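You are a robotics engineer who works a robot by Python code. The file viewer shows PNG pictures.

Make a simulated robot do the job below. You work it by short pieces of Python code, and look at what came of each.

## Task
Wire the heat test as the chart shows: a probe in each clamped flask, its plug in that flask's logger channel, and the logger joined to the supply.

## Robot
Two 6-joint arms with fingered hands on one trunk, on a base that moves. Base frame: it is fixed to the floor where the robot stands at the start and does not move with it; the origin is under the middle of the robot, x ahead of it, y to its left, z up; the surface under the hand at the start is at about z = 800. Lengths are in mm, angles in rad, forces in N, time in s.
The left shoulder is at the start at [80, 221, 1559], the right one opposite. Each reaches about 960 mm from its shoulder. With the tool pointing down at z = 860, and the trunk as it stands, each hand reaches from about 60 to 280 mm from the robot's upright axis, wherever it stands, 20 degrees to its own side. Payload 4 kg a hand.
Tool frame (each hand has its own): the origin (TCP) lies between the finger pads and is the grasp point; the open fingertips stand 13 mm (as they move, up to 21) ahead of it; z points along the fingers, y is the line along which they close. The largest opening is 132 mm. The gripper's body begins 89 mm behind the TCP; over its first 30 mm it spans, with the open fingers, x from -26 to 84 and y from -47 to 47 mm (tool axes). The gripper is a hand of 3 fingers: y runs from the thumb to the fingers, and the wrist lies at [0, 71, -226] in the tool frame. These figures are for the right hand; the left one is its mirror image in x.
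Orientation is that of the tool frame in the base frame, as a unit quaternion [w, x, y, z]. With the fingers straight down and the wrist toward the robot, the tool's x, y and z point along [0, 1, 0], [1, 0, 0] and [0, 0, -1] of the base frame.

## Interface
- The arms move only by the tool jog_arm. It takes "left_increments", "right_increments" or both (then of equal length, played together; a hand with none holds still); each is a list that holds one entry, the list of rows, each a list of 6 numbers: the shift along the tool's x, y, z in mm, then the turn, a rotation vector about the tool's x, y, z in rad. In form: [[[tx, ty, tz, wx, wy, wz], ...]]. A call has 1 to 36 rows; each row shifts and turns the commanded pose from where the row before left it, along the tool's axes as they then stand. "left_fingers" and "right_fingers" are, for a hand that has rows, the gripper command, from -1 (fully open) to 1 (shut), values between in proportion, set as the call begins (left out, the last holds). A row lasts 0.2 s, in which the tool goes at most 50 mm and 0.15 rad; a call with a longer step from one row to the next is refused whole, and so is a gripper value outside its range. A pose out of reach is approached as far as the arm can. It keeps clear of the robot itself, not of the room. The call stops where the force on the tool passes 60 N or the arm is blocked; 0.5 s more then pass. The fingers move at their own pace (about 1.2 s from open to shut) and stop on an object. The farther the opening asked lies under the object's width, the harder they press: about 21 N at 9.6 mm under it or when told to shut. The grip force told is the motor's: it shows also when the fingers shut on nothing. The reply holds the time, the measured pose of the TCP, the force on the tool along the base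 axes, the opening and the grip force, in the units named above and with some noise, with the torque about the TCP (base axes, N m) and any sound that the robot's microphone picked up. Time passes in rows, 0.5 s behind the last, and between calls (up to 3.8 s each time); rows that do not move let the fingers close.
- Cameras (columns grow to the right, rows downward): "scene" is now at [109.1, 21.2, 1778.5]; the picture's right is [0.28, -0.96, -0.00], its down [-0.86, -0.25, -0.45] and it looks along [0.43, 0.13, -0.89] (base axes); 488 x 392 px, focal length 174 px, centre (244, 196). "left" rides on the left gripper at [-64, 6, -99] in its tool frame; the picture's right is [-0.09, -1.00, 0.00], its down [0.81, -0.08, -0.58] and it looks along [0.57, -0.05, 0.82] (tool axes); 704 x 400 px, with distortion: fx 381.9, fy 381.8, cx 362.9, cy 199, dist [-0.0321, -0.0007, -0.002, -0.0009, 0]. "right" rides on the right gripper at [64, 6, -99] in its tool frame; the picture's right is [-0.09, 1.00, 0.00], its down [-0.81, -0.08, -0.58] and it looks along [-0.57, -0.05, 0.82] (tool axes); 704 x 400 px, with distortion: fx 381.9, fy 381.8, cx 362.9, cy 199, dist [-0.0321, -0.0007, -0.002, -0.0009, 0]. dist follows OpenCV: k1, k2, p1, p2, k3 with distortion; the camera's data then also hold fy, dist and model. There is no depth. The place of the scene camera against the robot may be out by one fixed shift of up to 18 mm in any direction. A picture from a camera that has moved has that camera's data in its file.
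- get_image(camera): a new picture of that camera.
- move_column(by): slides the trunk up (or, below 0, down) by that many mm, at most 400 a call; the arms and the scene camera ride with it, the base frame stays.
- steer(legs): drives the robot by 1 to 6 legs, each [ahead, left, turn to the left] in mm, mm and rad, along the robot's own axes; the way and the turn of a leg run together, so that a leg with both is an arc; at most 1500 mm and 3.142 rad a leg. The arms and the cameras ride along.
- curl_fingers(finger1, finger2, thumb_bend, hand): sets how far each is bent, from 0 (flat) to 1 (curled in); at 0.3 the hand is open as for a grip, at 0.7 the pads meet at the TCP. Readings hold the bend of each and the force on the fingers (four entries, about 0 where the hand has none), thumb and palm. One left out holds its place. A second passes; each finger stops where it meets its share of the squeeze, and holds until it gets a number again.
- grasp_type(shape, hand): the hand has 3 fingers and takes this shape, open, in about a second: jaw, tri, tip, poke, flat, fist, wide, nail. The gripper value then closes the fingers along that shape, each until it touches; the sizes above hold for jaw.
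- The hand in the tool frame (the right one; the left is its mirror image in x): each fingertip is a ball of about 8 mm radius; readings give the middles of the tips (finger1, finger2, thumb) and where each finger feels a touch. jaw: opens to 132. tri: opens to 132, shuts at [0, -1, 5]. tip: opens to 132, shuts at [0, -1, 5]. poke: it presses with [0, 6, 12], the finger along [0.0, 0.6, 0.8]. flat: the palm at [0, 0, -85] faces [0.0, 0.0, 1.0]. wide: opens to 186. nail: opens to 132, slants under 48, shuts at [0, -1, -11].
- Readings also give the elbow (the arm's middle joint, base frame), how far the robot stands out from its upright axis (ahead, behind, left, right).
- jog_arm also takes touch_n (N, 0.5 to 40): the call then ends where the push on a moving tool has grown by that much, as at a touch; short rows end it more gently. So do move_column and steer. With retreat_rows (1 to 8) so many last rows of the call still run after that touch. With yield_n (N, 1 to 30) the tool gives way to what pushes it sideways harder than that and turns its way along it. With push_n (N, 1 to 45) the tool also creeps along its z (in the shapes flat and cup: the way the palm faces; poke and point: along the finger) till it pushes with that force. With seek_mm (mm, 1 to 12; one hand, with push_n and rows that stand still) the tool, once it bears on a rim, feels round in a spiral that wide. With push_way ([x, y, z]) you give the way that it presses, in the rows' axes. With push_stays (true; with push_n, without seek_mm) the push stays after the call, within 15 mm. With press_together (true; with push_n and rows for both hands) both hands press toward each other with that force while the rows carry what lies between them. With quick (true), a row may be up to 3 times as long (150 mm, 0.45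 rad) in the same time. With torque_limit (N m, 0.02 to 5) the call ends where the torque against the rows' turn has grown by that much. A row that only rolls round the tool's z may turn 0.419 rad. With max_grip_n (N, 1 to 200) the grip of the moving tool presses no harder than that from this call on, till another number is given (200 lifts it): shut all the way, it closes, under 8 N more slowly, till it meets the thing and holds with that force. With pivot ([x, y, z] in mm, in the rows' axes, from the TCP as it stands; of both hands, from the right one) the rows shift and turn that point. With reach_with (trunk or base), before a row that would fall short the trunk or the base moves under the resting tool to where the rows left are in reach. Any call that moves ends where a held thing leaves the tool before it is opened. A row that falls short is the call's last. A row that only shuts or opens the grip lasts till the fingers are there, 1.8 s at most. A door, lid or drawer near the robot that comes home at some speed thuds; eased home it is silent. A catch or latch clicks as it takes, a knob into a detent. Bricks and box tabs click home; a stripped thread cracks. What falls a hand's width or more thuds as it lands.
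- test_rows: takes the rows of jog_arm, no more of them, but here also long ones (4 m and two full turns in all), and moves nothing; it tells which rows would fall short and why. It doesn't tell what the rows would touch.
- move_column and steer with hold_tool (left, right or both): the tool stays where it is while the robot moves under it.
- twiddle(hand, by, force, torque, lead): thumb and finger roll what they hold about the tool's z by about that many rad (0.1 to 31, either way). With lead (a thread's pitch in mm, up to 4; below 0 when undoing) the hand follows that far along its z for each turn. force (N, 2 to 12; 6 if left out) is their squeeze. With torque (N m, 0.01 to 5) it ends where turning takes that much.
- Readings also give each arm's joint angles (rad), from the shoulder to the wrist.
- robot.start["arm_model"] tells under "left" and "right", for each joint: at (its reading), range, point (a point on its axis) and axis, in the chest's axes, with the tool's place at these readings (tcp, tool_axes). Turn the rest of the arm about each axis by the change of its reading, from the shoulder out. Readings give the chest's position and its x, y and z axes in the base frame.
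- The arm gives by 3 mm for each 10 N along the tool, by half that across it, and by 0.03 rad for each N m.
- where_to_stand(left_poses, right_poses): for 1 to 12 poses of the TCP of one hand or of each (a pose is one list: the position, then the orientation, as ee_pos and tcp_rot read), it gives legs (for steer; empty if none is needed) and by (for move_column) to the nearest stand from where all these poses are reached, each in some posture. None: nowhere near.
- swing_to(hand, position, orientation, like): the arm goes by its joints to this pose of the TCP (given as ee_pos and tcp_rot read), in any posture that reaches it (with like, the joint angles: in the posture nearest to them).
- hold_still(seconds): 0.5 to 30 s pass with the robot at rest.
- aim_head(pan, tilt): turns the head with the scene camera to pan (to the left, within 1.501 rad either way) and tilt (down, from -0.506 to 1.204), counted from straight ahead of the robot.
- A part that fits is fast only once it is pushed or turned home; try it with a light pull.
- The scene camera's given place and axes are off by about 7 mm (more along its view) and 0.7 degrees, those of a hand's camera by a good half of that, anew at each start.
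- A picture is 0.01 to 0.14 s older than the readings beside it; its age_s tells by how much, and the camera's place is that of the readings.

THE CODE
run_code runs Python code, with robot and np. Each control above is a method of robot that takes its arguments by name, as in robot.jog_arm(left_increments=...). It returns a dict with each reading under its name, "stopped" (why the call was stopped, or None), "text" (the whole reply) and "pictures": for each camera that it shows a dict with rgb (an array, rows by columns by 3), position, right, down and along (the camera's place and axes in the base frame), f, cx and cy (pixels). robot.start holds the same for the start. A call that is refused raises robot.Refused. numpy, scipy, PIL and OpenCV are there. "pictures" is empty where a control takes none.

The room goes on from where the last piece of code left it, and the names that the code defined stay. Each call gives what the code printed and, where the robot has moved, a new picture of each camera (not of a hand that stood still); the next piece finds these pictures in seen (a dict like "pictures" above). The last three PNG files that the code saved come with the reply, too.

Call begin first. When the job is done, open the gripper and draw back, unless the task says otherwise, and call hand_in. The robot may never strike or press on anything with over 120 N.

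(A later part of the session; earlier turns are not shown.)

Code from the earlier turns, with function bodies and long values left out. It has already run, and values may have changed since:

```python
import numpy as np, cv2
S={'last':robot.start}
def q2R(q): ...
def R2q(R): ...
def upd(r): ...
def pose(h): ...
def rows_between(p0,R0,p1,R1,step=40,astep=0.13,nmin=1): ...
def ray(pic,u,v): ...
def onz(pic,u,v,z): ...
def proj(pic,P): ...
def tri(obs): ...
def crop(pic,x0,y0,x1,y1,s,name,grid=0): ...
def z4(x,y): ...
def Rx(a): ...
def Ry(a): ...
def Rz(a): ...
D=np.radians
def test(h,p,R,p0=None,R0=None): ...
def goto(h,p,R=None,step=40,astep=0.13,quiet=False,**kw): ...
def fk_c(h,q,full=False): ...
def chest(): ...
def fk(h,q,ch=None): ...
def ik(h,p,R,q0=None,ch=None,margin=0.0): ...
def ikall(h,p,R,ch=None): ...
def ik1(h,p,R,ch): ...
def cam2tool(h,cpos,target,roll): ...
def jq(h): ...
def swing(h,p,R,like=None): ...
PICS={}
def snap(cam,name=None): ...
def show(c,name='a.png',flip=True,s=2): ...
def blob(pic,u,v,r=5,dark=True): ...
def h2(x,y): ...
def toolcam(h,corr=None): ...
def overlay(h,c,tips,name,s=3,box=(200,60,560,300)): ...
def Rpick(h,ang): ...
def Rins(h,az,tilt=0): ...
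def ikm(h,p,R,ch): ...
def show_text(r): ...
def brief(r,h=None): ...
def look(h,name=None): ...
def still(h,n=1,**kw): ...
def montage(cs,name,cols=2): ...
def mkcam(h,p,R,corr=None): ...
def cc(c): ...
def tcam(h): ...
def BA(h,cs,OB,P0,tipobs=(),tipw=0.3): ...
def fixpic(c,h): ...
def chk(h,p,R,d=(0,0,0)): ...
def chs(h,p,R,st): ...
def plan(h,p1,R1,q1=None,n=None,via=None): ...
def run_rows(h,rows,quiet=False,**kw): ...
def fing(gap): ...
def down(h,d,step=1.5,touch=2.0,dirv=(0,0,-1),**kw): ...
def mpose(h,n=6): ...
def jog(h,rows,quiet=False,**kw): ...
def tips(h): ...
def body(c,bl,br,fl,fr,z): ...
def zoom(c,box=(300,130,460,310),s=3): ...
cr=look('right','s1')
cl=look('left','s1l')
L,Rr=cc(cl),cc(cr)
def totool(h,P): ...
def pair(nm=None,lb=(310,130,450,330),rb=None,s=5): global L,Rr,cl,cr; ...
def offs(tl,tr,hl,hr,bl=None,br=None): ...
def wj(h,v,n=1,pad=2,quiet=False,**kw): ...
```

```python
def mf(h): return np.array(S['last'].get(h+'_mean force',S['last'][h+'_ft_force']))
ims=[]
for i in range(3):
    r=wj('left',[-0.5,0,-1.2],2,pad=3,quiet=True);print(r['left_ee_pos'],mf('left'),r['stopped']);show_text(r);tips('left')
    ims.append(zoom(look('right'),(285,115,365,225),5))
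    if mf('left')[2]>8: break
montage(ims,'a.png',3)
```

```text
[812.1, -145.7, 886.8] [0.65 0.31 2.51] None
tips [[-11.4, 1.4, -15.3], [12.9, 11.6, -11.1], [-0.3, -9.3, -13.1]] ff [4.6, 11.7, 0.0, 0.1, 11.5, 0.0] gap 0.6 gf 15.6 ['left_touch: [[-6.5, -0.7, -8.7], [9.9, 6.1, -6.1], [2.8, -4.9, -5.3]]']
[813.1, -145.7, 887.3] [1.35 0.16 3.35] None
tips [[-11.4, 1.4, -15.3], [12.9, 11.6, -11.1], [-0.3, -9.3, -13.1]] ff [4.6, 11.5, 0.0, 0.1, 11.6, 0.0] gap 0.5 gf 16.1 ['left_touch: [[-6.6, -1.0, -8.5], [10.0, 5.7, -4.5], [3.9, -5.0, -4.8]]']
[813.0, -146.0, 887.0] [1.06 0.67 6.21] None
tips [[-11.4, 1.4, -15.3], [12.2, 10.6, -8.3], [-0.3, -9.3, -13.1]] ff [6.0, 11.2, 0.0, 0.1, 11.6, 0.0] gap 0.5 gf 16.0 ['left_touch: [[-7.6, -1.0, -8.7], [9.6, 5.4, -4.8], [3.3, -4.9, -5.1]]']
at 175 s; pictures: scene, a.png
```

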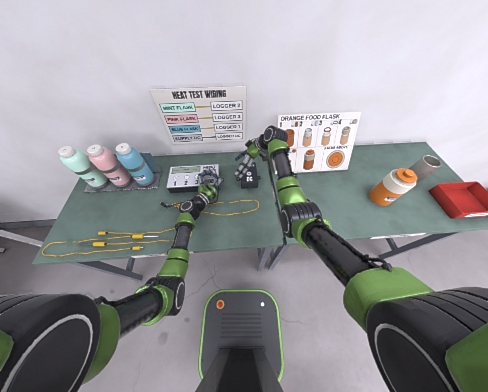

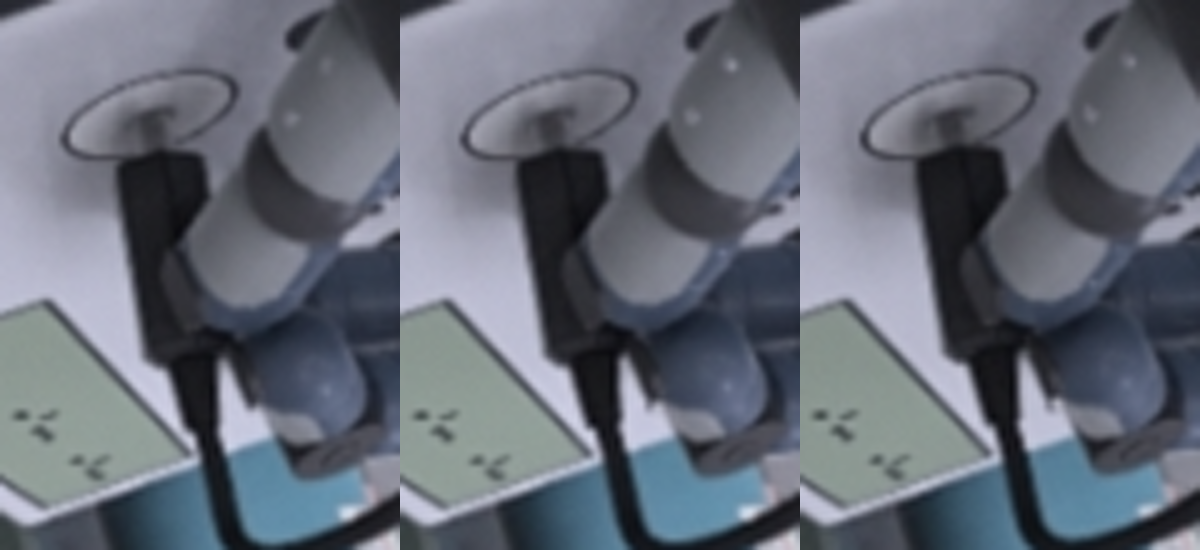

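```python
def wrot(h,rv,piv,n=4,pad=3,shift=(0,0,0),**kw):
    p,R=pose(h);w=R.T@np.array(rv,float)/n;s=R.T@np.array(shift,float)/n
    return jog(h,[list(s)+list(w)]*n+[[0]*6]*pad,quiet=True,pivot=[float(x) for x in piv],**kw)
ims=[]
r=wrot('left',[0,D(-3),0],[31,-4.9,-10]);print(r['left_ee_pos'],mf('left'),r['left_moment'],r['stopped']);tips('left');ims.append(zoom(look('right'),(285,115,365,225),5))
for i in range(2):
    r=wj('left',[-0.2,0,-1.2],2,pad=3,quiet=True);print(r['left_ee_pos'],mf('left'),r['left_moment'],r['stopped']);show_text(r);tips('left')
    ims.append(zoom(look('right'),(285,115,365,225),5))
    if mf('left')[2]>10: break
montage(ims,'a.png',3)
```

```text
[810.2, -144.2, 886.1] [0.71 0.15 3.45] [0.02, -0.01, -0.01] None
tips [[-11.4, 1.4, -15.3], [12.2, 10.6, -8.3], [-0.3, -9.3, -13.1]] ff [5.4, 11.1, 0.0, 0.1, 11.4, 0.1] gap 0.3 gf 16.0 ['left_touch: [[-7.3, -0.8, -9.2], [10.1, 6.5, -4.6], [4.9, -4.5, -4.5]]']
[810.0, -144.2, 885.7] [1.36 0.17 5.28] [0.03, 0.0, 0.0] None
tips [[-11.4, 1.4, -15.3], [12.2, 10.6, -8.3], [-0.3, -9.3, -13.1]] ff [5.9, 11.0, 0.1, 0.0, 11.4, 0.0] gap 0.3 gf 15.5 ['left_touch: [[-6.6, -1.3, -9.1], [9.7, 6.5, -4.9], [3.4, -5.6, -5.3]]']
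[811.9, -145.6, 885.0] [0.92 0.36 7.26] [0.04, 0.0, -0.03] None
tips [[-11.4, 1.4, -15.3], [12.2, 10.6, -8.3], [-0.3, -9.3, -13.1]] ff [6.8, 10.9, 0.0, 0.0, 11.2, 0.1] gap 0.3 gf 15.9 ['left_touch: [[-6.8, 0.1, -9.0], [10.1, 6.3, -5.0], [4.2, -4.8, -4.9]]']
at 179 s; pictures: scene, left, a.png
```

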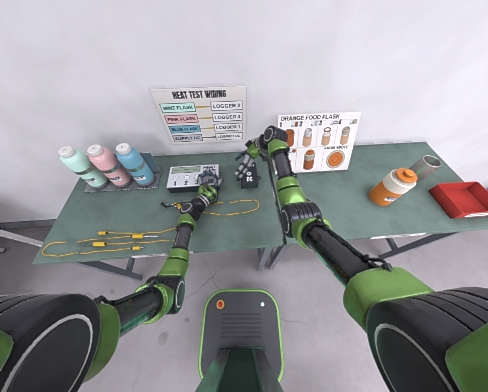

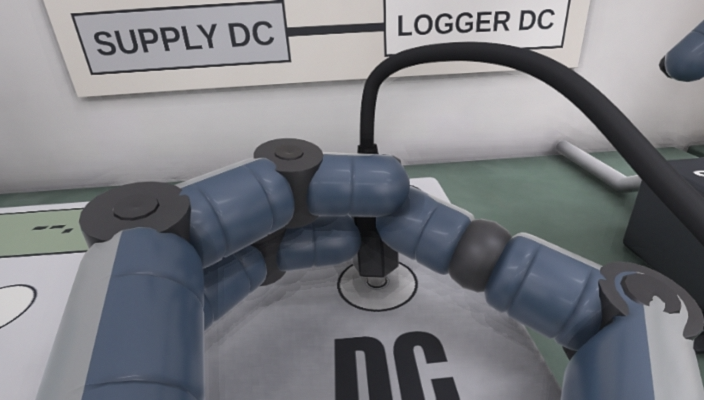

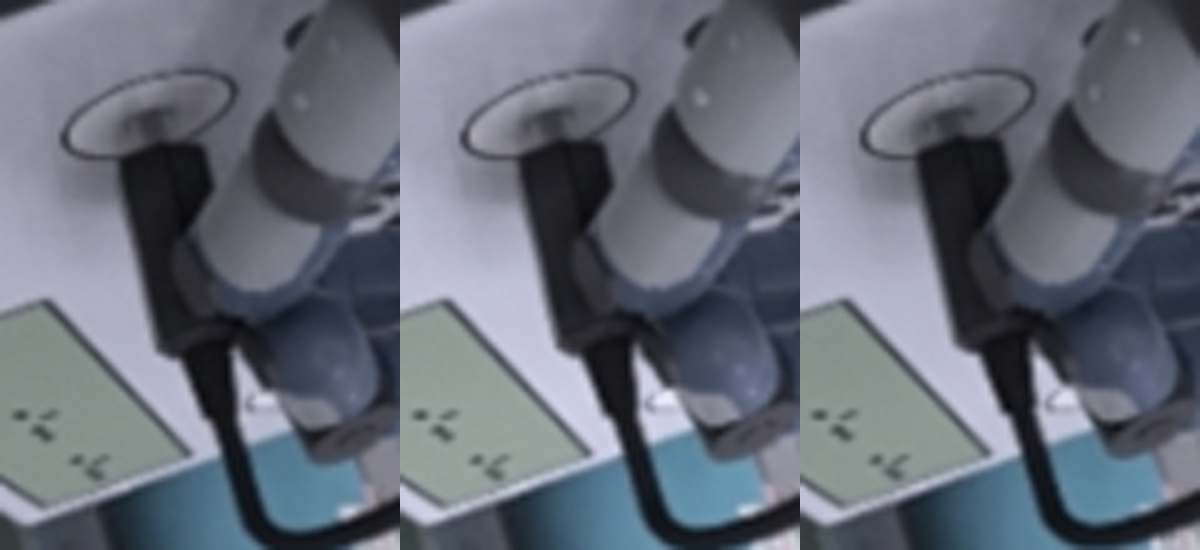

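```python
ims=[]
for i in range(3):
    r=wj('left',[-1.2,0,-0.6],2,pad=3,quiet=True);print(r['left_ee_pos'],mf('left'),r['left_moment'],r['stopped']);show_text(r);tips('left')
    ims.append(zoom(look('right'),(285,115,365,225),5))
    if np.linalg.norm(mf('left'))>11 or r['stopped']: break
montage(ims,'a.png',3)
```

```text
[810.6, -145.3, 884.6] [0.87 0.19 8.47] [0.01, 0.02, 0.02] None
tips [[-11.4, 1.4, -15.3], [12.2, 10.6, -8.3], [-0.3, -9.3, -13.1]] ff [7.9, 10.4, 0.0, 0.1, 11.0, 0.1] gap 0.2 gf 15.4 ['left_touch: [[-6.7, 0.4, -8.4], [8.1, 6.3, -5.3], [3.4, -5.1, -5.5]]']
[809.9, -145.0, 884.7] [2.3  0.59 7.04] [0.01, 0.0, 0.03] None
tips [[-11.4, 1.4, -15.3], [12.2, 10.6, -8.3], [-0.3, -9.3, -13.1]] ff [6.6, 10.5, 0.0, 0.0, 12.6, 0.0] gap 0.2 gf 16.4 ['left_touch: [[-7.8, -0.8, -8.8], [8.2, 5.5, -5.1], [4.2, -5.0, -5.4]]']
[807.1, -145.6, 883.7] [ 1.91 -0.09  8.27] [0.04, -0.04, 0.0] None
tips [[-11.4, 1.4, -15.3], [12.2, 10.6, -8.3], [-0.3, -9.3, -13.1]] ff [8.1, 10.0, 0.0, 0.1, 12.6, 0.1] gap 0.2 gf 16.1 ['left_touch: [[-6.9, -1.0, -9.5], [8.7, 6.0, -3.6], [4.1, -5.9, -5.1]]']
at 182 s; pictures: scene, left, a.png
```

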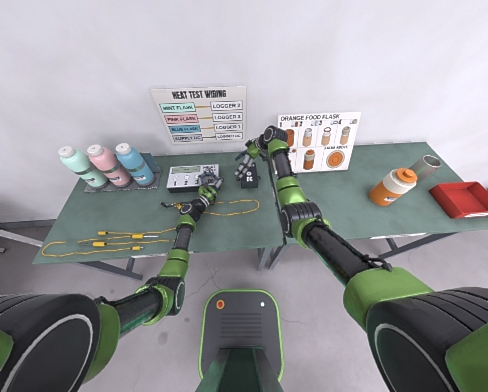

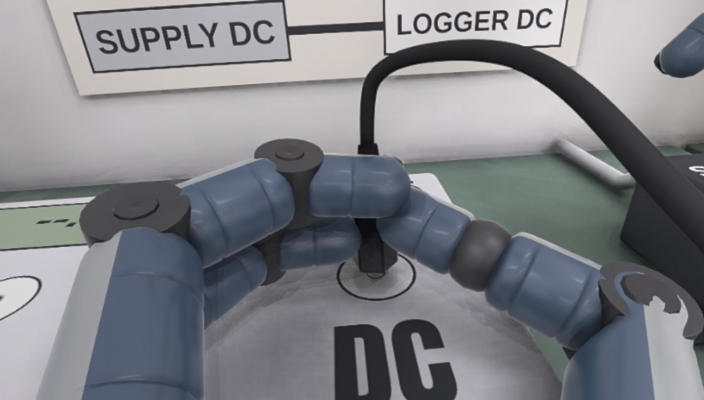

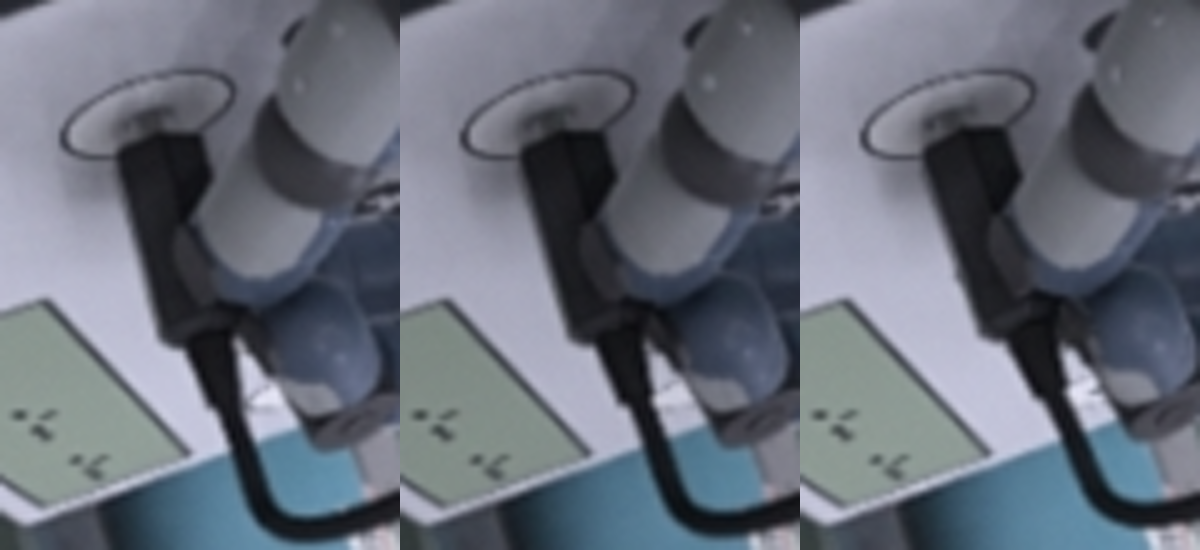

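```python
ims=[]
for i in range(4):
    r=wj('left',[0.1,0,-1.3],2,pad=3,quiet=True);print(r['left_ee_pos'],mf('left'),r['left_moment'],r['stopped']);show_text(r);tips('left')
    ims.append(zoom(look('right'),(285,115,365,225),4))
    if np.linalg.norm(mf('left'))>14 or r['stopped']: break
montage(ims,'a.png',4)
```

```text
[806.9, -144.9, 883.8] [ 1.04 -0.25 10.5 ] [0.03, 0.03, 0.02] None
tips [[-11.4, 1.4, -15.3], [12.2, 10.6, -8.3], [-0.3, -9.3, -13.1]] ff [10.4, 10.6, 0.1, 0.1, 12.0, 0.0] gap 0.2 gf 15.9 ['left_touch: [[-6.8, -1.2, -8.8], [9.3, 5.7, -4.2], [4.4, -5.4, -5.8]]']
[807.2, -145.1, 881.1] [1.01 0.47 8.06] [0.04, -0.03, -0.02] None
tips [[-11.4, 1.4, -15.3], [12.2, 10.6, -8.3], [-0.3, -9.3, -13.1]] ff [11.9, 11.3, 0.0, 0.0, 12.2, 0.0] gap 0.1 gf 16.3 ['left_touch: [[-7.3, -0.8, -9.0], [9.2, 5.9, -4.0], [4.6, -4.9, -4.7]]']
[808.5, -146.4, 879.8] [0.94 0.11 7.94] [0.01, 0.07, -0.04] None
heard: snap
tips [[-11.4, 1.4, -15.3], [12.2, 10.6, -8.3], [-0.3, -9.3, -13.1]] ff [12.7, 11.3, 0.0, 0.0, 12.3, 0.0] gap 0.1 gf 15.8 ['left_touch: [[-7.5, -0.1, -8.9], [9.0, 5.8, -4.7], [4.3, -5.2, -4.4]]']
[808.4, -145.7, 880.5] [-0.06  0.42  9.67] [-0.01, 0.06, -0.04] None
tips [[-11.4, 1.4, -15.3], [12.2, 10.6, -8.3], [-0.3, -9.3, -13.1]] ff [15.1, 12.0, 0.0, 0.1, 13.2, 0.0] gap 0.0 gf 15.8 ['left_touch: [[-7.3, -0.5, -9.3], [9.1, 6.1, -3.6], [4.4, -5.6, -5.3]]']
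at 187 s; pictures: scene, left, a.png
```

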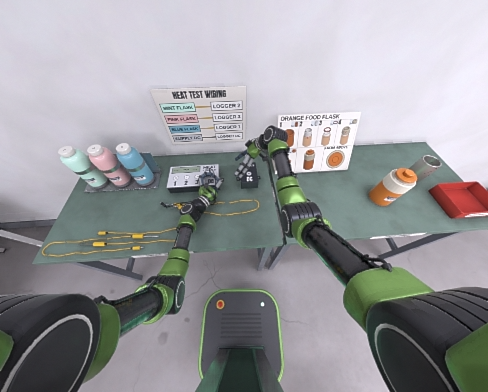

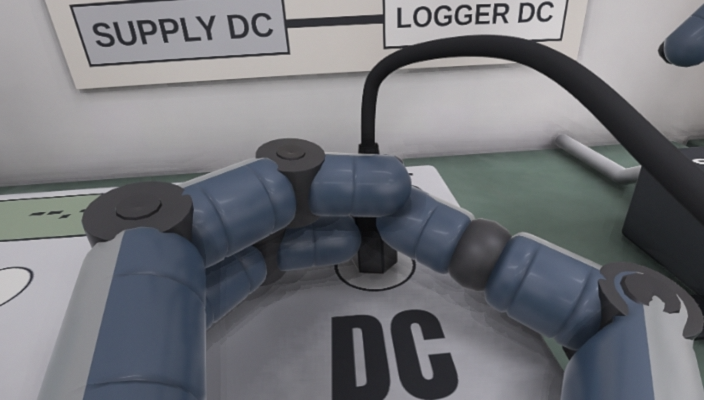

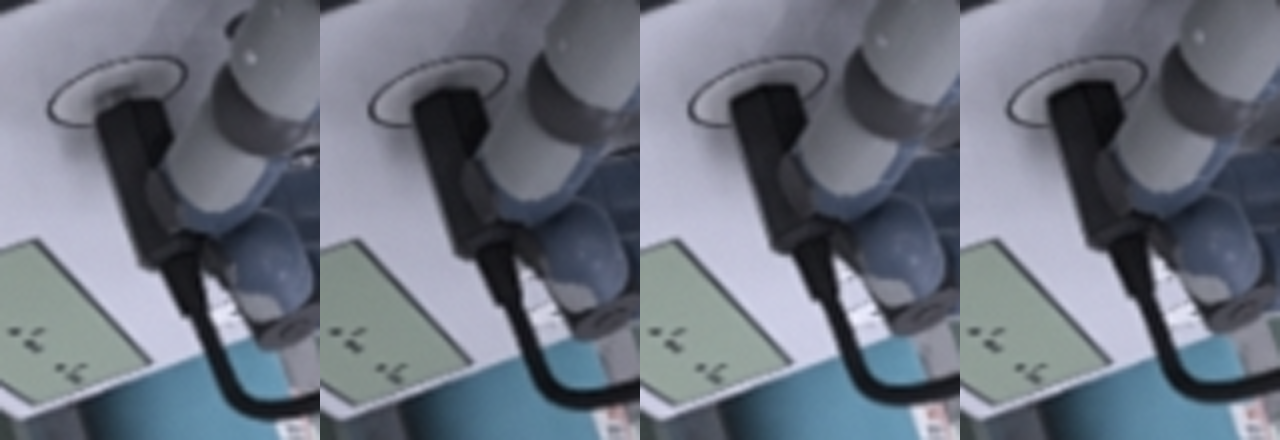

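```python
r=wj('left',[0,0,-1.2],2,pad=3,quiet=True);print(r['left_ee_pos'],mf('left'));show_text(r)
r=wj('left',[0,0,5],3,pad=3,quiet=True);print(r['left_ee_pos'],mf('left'));show_text(r)
jog('left',[[0]*6]*2,left_fingers=fing(22));tips('left')
wj('left',[-25,0,8],5)
pair(lb=(250,60,500,340),rb=(240,60,480,280),s=3)
```

```text
[808.5, -145.8, 880.5] [-0.19  0.58 11.92]
[808.2, -145.7, 880.5] [1.69 0.   2.43]
left pos [806.2, -144.8, 878.2] q [0.752, 0.047, 0.655, 0.053] F [0.7, 0.2, -0.5] M [0.01, -0.03, -0.02] gap 22.3 gf 0.0
tips [[-11.8, 19.5, -11.6], [11.6, 19.6, -11.8], [-0.3, -20.9, -12.6]] ff [0.0, 0.0, 0.0, 0.1, 0.0, 0.0] gap 22.3 gf 0.0 []
left pos [782.3, -146.2, 886.8] q [0.752, 0.047, 0.655, 0.053] F [0.0, -0.1, -0.3] M [-0.01, 0.01, -0.01] gap 22.0 gf 0.0
at 192 s; pictures: scene, left, l.png, r.png
```

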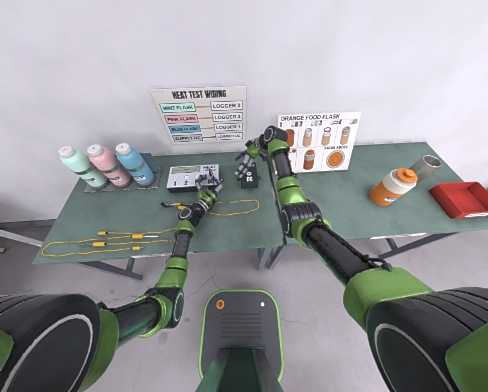

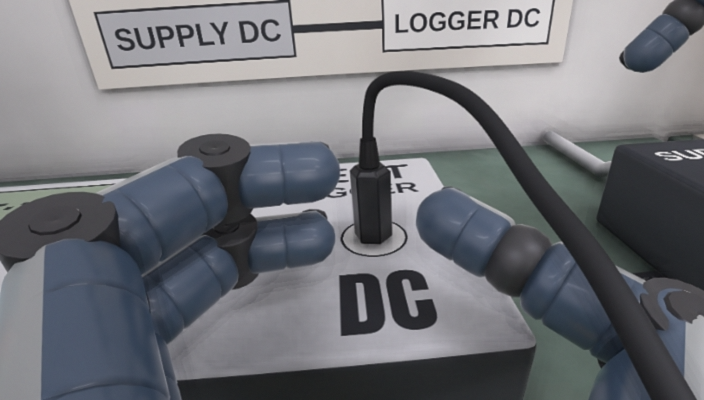

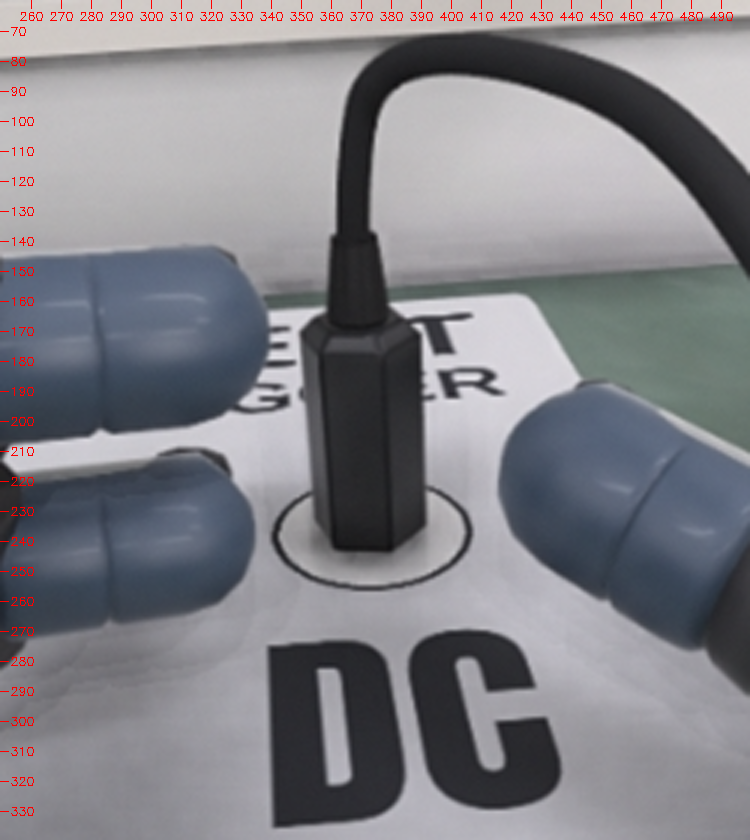

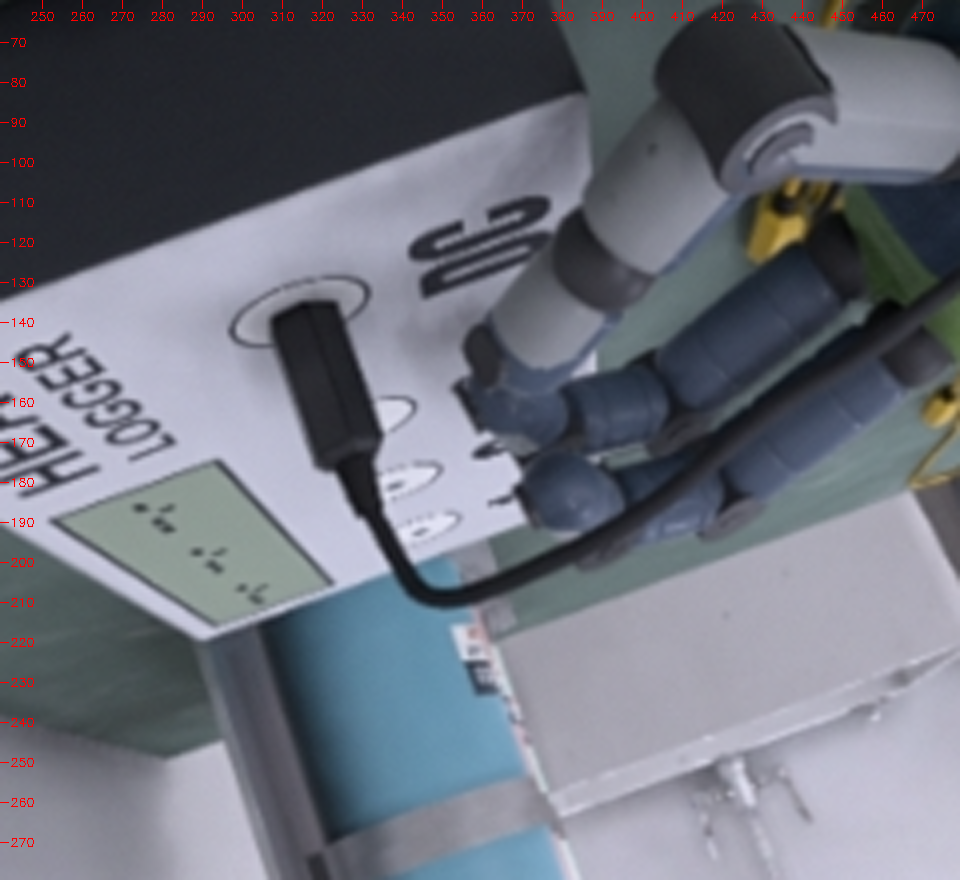

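```python
wj('left',[-25,15,12],4,left_fingers=fing(6))
wj('left',[-45,70,20],8)
cl=look('left');cr=look('right');montage([cl,cr['rgb'][::-1,::-1]],'a.png')
```

```text
left pos [756.1, -131.0, 899.2] q [0.752, 0.047, 0.656, 0.053] F [-0.3, -0.2, 0.7] M [0.02, -0.02, 0.0] gap 5.9 gf 0.1
left pos [711.8, -59.4, 917.4] q [0.752, 0.047, 0.656, 0.053] F [0.0, -0.2, -0.6] M [0.0, 0.01, 0.01] gap 5.9 gf 0.1
at 196 s; pictures: scene, left, a.png
```

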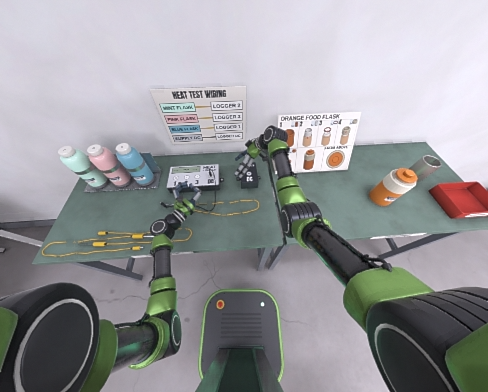

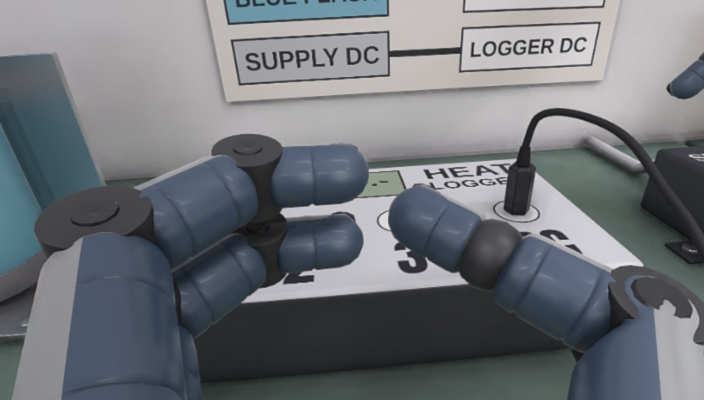

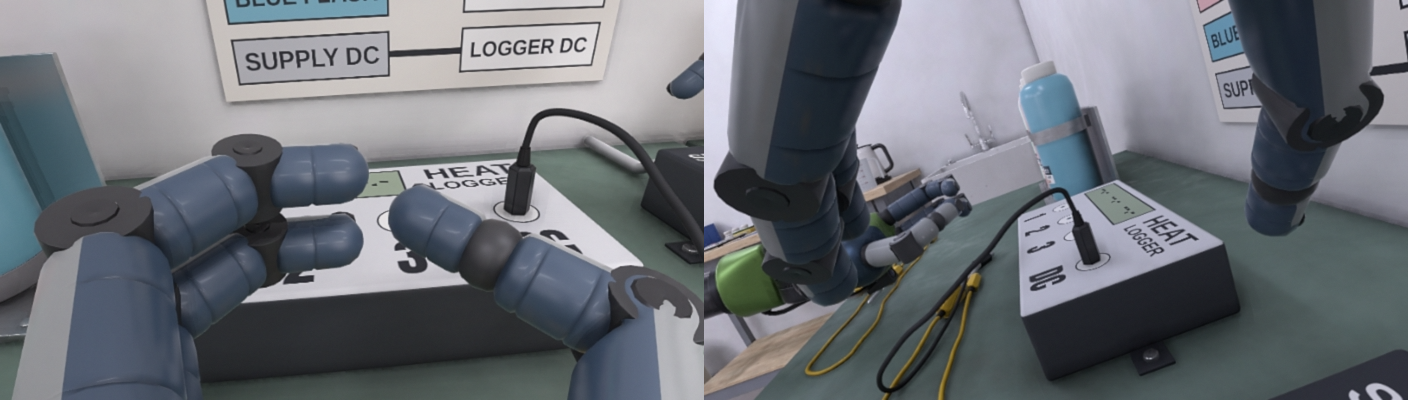

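```python
wj('left',[-30,20,90],4,pad=0)
rows,path,w=plan('left',[600,40,950],Rpick('left',D(-20)),[0.11,0.43,1.77,-0.62,-1.78,-2.3]);print(len(rows),w)
if w>2:
    rows,path,w=plan('left',[630,40,930],Rpick('left',D(-30)),[0.11,0.43,1.77,-0.62,-1.78,-2.3]);print(len(rows),w)
run_rows('left',rows,left_fingers=-1,max_grip_n=200)
c=look('left','k1');show(c,'a.png',False)
```

```text
left pos [682.8, -39.9, 1008.4] q [0.751, 0.047, 0.657, 0.053] F [-0.6, 0.3, 0.1] M [-0.01, 0.01, -0.01] gap 6.1 gf 0.1
39 0.00634035905581005
left pos [599.3, 39.3, 950.5] q [0.001, 0.985, -0.174, -0.001] F [-0.2, 0.8, 0.1] M [0.0, -0.02, -0.03] gap 131.8 gf 0.1
[ 0.134  0.218  0.     2.072 -0.634 -1.852 -2.374]
at 206 s; pictures: scene, left, a.png
```

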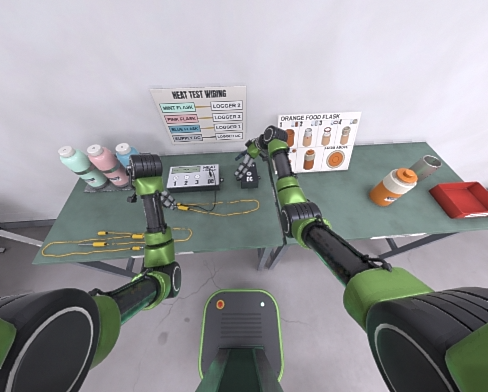

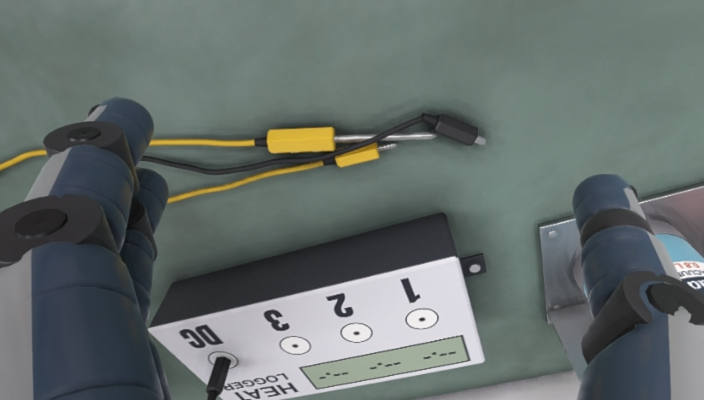

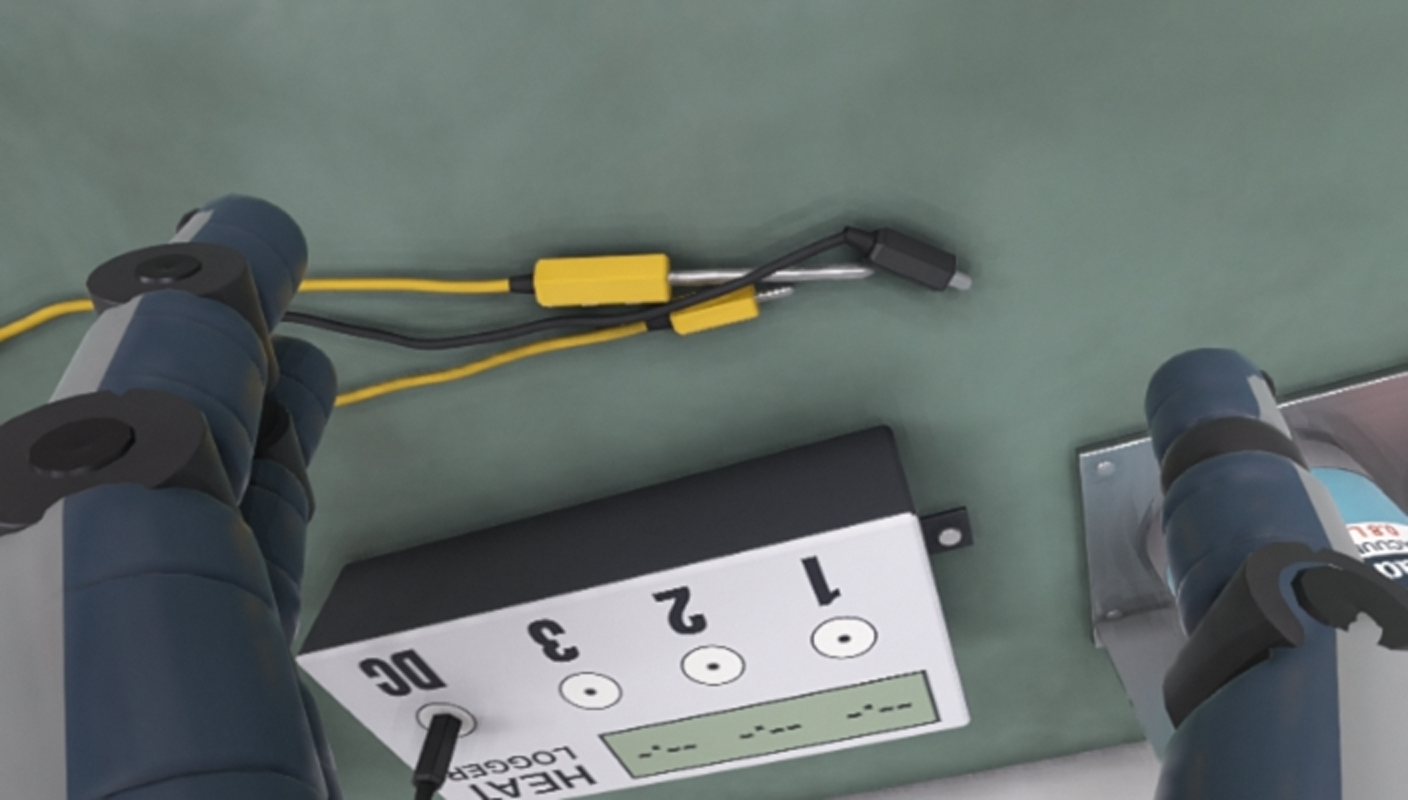

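```python
c=cc(PICS['k1'])
B=onz(c,*h2(877,246),806.5);F=onz(c,*h2(952,275),806.5);ang=np.arctan2(*(F-B)[[1,0]]);print(B,F,np.degrees(ang))
print('needle tip',onz(c,*h2(872,272),806),'handle',onz(c,*h2(670,278),807),onz(c,*h2(535,283),807),'plugA',onz(c,*h2(715,308),807))
g=(B+F)/2
for st in [(100,-300,1340),(100,-300,1440),(160,-300,1480),(100,-200,1440),(200,-250,1500)]:
    print('L',st,[chs('left',[g[0],g[1],z],Rpick('left',ang),st) for z in (798,880)])
for st in [(100,0,1340),(100,50,1340),(60,100,1340),(100,-50,1340)]:
    print('R',st,[chs('right',[g[0],g[1],z],Rpick('right',ang),st) for z in (798,900)],chs('right',[822,-346,875],Rins('right',0),st),chs('right',[822,-346,875],Rins('right',D(-15)),st))
```

```text
[654.227  74.77  806.5  ] [671.583  98.456 806.5  ] 53.769266162487774
needle tip [663.642  71.704 806.   ] handle [647.54    3.539 807.   ] [637.309 -42.531 807.   ] plugA [662.829  15.514 807.   ]
L (100, -300, 1340) [[], []]
L (100, -300, 1440) [[[0.22, 0.58, 0.72, -0.52, -1.78, -0.84]], []]
L (160, -300, 1480) [[[0.25, 0.4, 0.9, -0.53, -1.76, -0.86]], [[0.25, 0.33, 1.25, -0.58, -2.0, -1.02]]]
L (100, -200, 1440) [[[0.04, 0.52, 0.83, -0.44, -1.9, -0.7]], []]
L (200, -250, 1500) [[[0.17, 0.25, 1.06, -0.49, -1.81, -0.79]], []]
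R (100, 0, 1340) [[[-0.68, 0.49, 1.17, -0.67, -1.48, -1.83]], [[-0.68, 0.53, 1.41, -0.67, -1.7, -2.0]]] [[0.44, 0.28, 1.05, 1.68, -1.15, -0.26]] [[0.32, 0.18, 1.19, 1.77, -0.77, -0.28]]
R (100, 50, 1340) [[[-0.61, 0.4, 1.32, -0.65, -1.48, -1.92]], [[-0.61, 0.45, 1.54, -0.66, -1.7, -2.09]]] [[0.53, 0.36, 0.93, 1.67, -1.24, -0.29]] [[0.42, 0.23, 1.12, 1.75, -0.88, -0.28]]
R (60, 100, 1340) [[[-0.49, 0.42, 1.28, -0.63, -1.4, -2.01]], [[-0.49, 0.47, 1.51, -0.62, -1.62, -2.17]]] [[0.57, 0.71, 0.33, 1.72, -1.31, -0.55]] [[0.48, 0.44, 0.8, 1.81, -0.96, -0.4]]
R (100, -50, 1340) [[[-0.75, 0.61, 0.98, -0.69, -1.46, -1.73]], [[-0.75, 0.62, 1.25, -0.69, -1.69, -1.91]]] [[0.33, 0.22, 1.14, 1.69, -1.04, -0.24]] [[0.2, 0.14, 1.24, 1.81, -0.66, -0.3]]
at 206 s; pictures: none, as the robot has not moved
```

```python
rows,path,w=plan('right',[660,-450,1000],Rpick('right',D(54)),[0,0.4,1.9,-0.4,-1.7,-2.6]);print(len(rows),w,path[-1][2])
run_rows('right',rows)
r=upd(robot.steer(legs=[[0,330,0]]));brief(r);print(r['robot x, y, heading'],r['chest position'])
upd(robot.grasp_type(shape='nail',hand='right'))
jog('right',[[0]*6],right_fingers=fing(30));tips('right')
goto('right',[655,75,950],Rpick('right',D(54)))
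goto('right',[658,80,850],Rpick('right',D(54)));still('right',2)
c=look('right','k2');crop(c,230,20,500,260,4,'a.png',10)
```

```text
11 0.0021623464505539777 [-0.259  0.394  0.     1.972 -0.542 -1.837 -2.545]
right pos [659.3, -450.6, 1000.4] q [0.002, -0.455, 0.891, -0.002] F [-0.2, 0.0, -0.4] M [-0.01, -0.03, -0.01] gap 130.9 gf 0.1
[-0.26   0.386  0.     1.993 -0.545 -1.841 -2.55 ]
left pos [600.9, 371.0, 949.7] q [0.001, 0.984, -0.176, 0.0] F [-0.2, -0.1, -0.5] M [0.0, -0.03, -0.03] gap 131.8 gf 0.0
right pos [660.2, -120.1, 1000.2] q [0.001, -0.454, 0.891, -0.002] F [-0.1, -0.2, -0.5] M [-0.04, 0.01, -0.02] gap 130.9 gf 0.0
[96.9, 26.5, -0.005] [97.6, 29.9, 1340.0]
right pos [660.0, -121.0, 1000.2] q [0.0, -0.454, 0.891, -0.001] F [-0.4, -0.3, -0.2] M [0.02, -0.05, 0.01] gap 30.5 gf 0.0
tips [[11.9, 23.7, -10.4], [-11.6, 22.2, -10.4], [0.6, -24.2, -12.4]] ff [0.0, 0.0, 0.0, 0.1, 0.0, 0.1] gap 30.5 gf 0.0 []
right pos [655.3, 73.9, 950.1] q [0.001, -0.454, 0.891, -0.002] F [-0.5, -1.0, 0.4] M [0.0, -0.05, 0.01] gap 30.5 gf 0.2
right pos [659.6, 80.5, 849.1] q [0.0, -0.454, 0.891, 0.002] F [-0.5, -0.6, 0.6] M [-0.02, 0.0, -0.02] gap 30.5 gf 0.1
at 219 s; pictures: scene, right, left, a.png
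```

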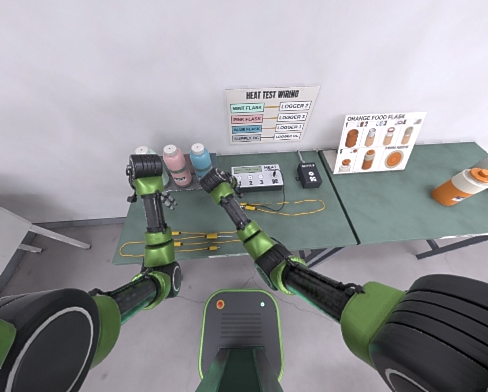

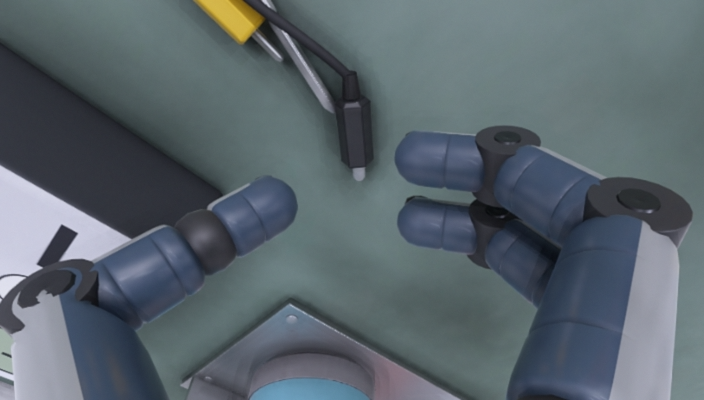

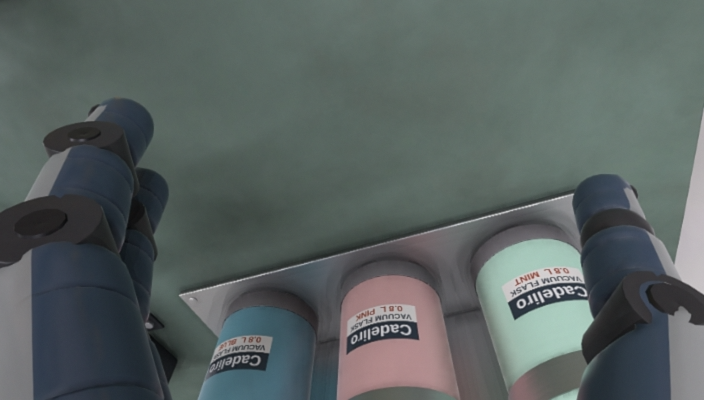

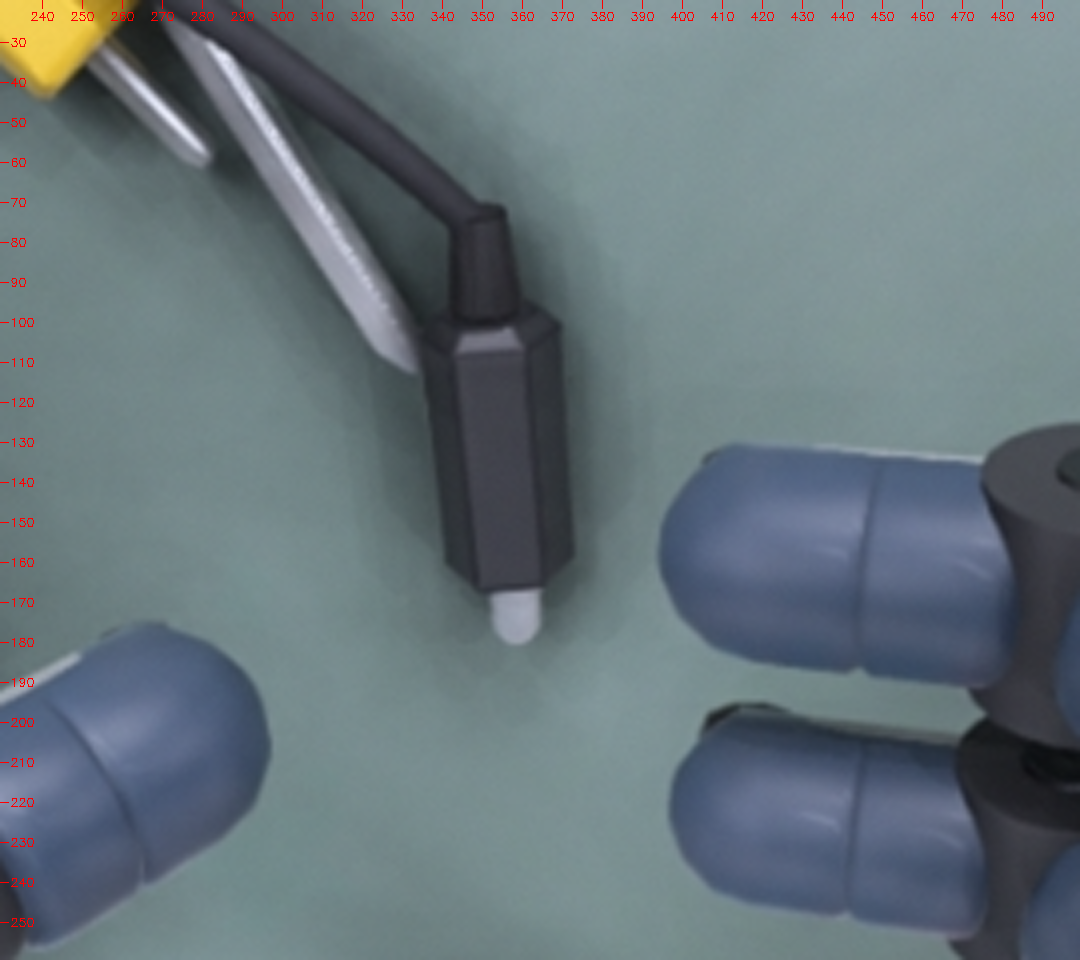

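```python
B,F=body(cc(PICS['k2']),(334,103),(369.5,100.7),(341,160),(373,158),806.5)
d=(F-B)/np.linalg.norm(F-B);g=B+10.5*d;ang=np.arctan2(d[1],d[0])
goto('right',[g[0],g[1],815],Rpick('right',ang),right_fingers=fing(23),step=15)
down('right',22,step=1,touch=2.5);tips('right')
c=look('right','k3');crop(c,250,100,450,310,5,'a.png',10)
```

```text
back [654.822  74.74  806.5  ] front [670.779  95.81  806.5  ] len 26.4 w 14.3 14.2 ang 52.9
right pos [658.7, 83.4, 815.9] q [0.0, -0.446, 0.895, 0.002] F [0.1, 0.3, -0.5] M [0.01, 0.02, 0.01] gap 23.7 gf 0.1
right pos [659.5, 83.4, 798.2] q [0.0, -0.446, 0.895, 0.002] F [0.1, 0.0, 0.0] M [0.01, -0.04, -0.02] gap 23.0 gf 0.2
STOPPED stopped in row 21 (right hand): the force on the tool changed by as much as was asked; the commanded pose now lies on the row's line, as far along as the tool got
stopped in row 21 (right hand): the force on the tool changed by as much as was asked; the commanded pose now lies on the row's line, as far along as the tool got
tips [[11.8, 20.0, -10.0], [-11.8, 20.4, -9.5], [-0.1, -20.7, -11.9]] ff [0.0, 0.0, 0.0, 0.0, 0.3, 0.0] gap 23.0 gf 0.2 ['right_touch: [-, -, [-0.1, -19.3, -1.5]]']
at 224 s; pictures: scene, right, a.png
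```

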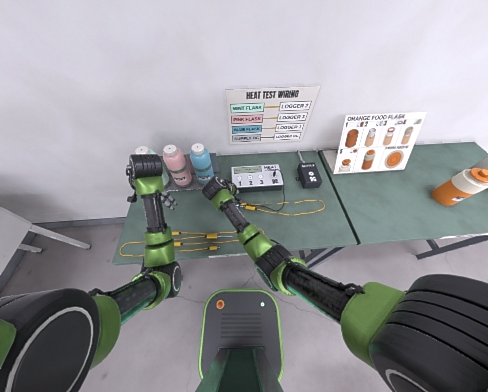

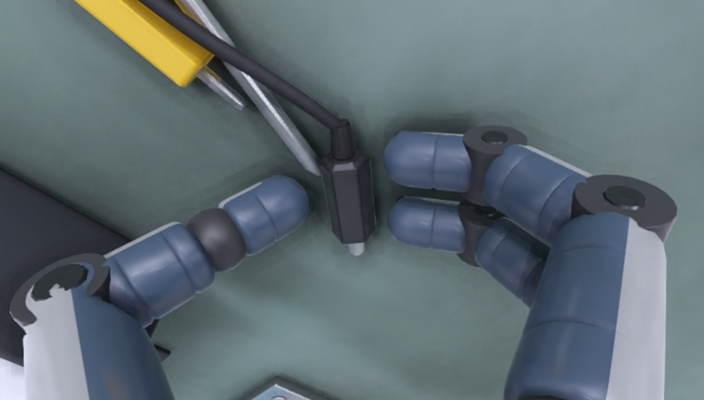

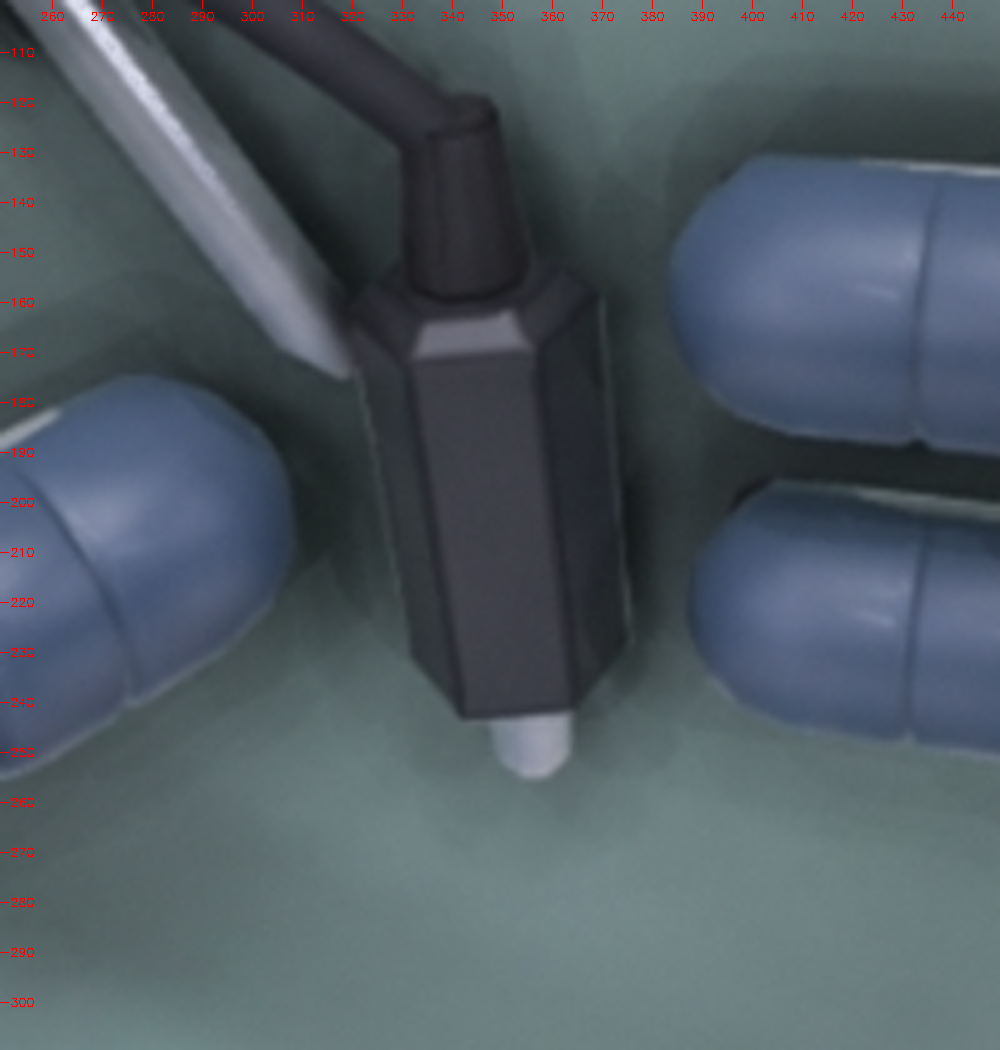

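```python
B,F=body(tcam('right'),(319.3,163.5),(369.3,159),(332,230.5),(375.3,226.5),-7.8)
dx=B[0]-10;dy=(B[1]+F[1])/2+0.3;print(dx,dy)
if abs(dx)>0.8 or abs(dy)>1: jog('right',[[0,0,-1,0,0,0],[dx,dy,0,0,0,0],[0,0,1,0,0,0]])
ims=[];BX=(270,100,430,280)
jog('right',[[0]*6]*3,push_n=3,quiet=True)
jog('right',[[0]*6]*3,push_n=3,right_fingers=1,max_grip_n=5);tips('right');ims.append(zoom(look('right'),BX))
jog('right',[[0,0,-4,0,0,0]]*2+[[0]*6]*2);tips('right');ims.append(zoom(look('right'),BX))
jog('right',[[0]*6]*5,right_fingers=1,max_grip_n=12);tips('right');ims.append(zoom(look('right'),BX))
montage(ims,'a.png',3)
```

```text
back [10.806 -0.238 -7.8  ] front [-14.577  -0.184  -7.8  ] len 25.4 w 14.6 14.3 ang 179.9
0.8064172433343835 0.08895573375741844
right pos [659.3, 83.4, 798.1] q [0.0, -0.446, 0.895, 0.002] F [0.7, -0.6, 0.2] M [0.0, 0.01, 0.05] gap 22.8 gf 0.1
right pos [659.3, 83.1, 797.1] q [0.0, -0.446, 0.895, 0.002] F [0.2, 0.4, 0.5] M [-0.02, -0.01, 0.03] gap 11.7 gf 5.0
tips [[12.6, 13.0, -11.0], [-11.7, 12.2, -11.1], [0.8, -14.7, -13.8]] ff [1.8, 1.8, 0.0, 0.0, 4.2, 0.1] gap 11.7 gf 5.0 ['right_touch: [[12.3, 6.7, -9.2], [-10.6, 6.0, -8.4], [0.7, -7.5, -9.4]]']
right pos [658.7, 83.7, 804.4] q [0.0, -0.446, 0.895, 0.002] F [0.7, 0.0, 0.9] M [-0.01, 0.0, 0.01] gap 8.1 gf 4.7
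tips [[12.6, 11.9, -10.7], [-11.7, 11.3, -10.7], [0.2, -12.7, -12.8]] ff [1.1, 1.7, 0.1, 0.0, 2.8, 0.0] gap 8.1 gf 4.7 ['right_touch: [[13.3, 5.7, -4.0], [-7.9, 6.0, -5.2], [-0.3, -5.6, -8.0]]']
right pos [658.7, 83.7, 804.3] q [0.0, -0.446, 0.895, 0.002] F [-0.5, 0.3, 0.1] M [0.0, 0.02, 0.01] gap 7.5 gf 12.3
tips [[12.6, 11.9, -10.7], [-11.7, 11.3, -10.7], [0.4, -11.3, -14.3]] ff [5.0, 5.2, 0.0, 0.1, 9.3, 0.0] gap 7.5 gf 12.3 ['right_touch: [[11.4, 6.3, -5.7], [-9.7, 6.5, -4.4], [-0.6, -5.9, -9.8]]']
at 230 s; pictures: scene, right, a.png
```

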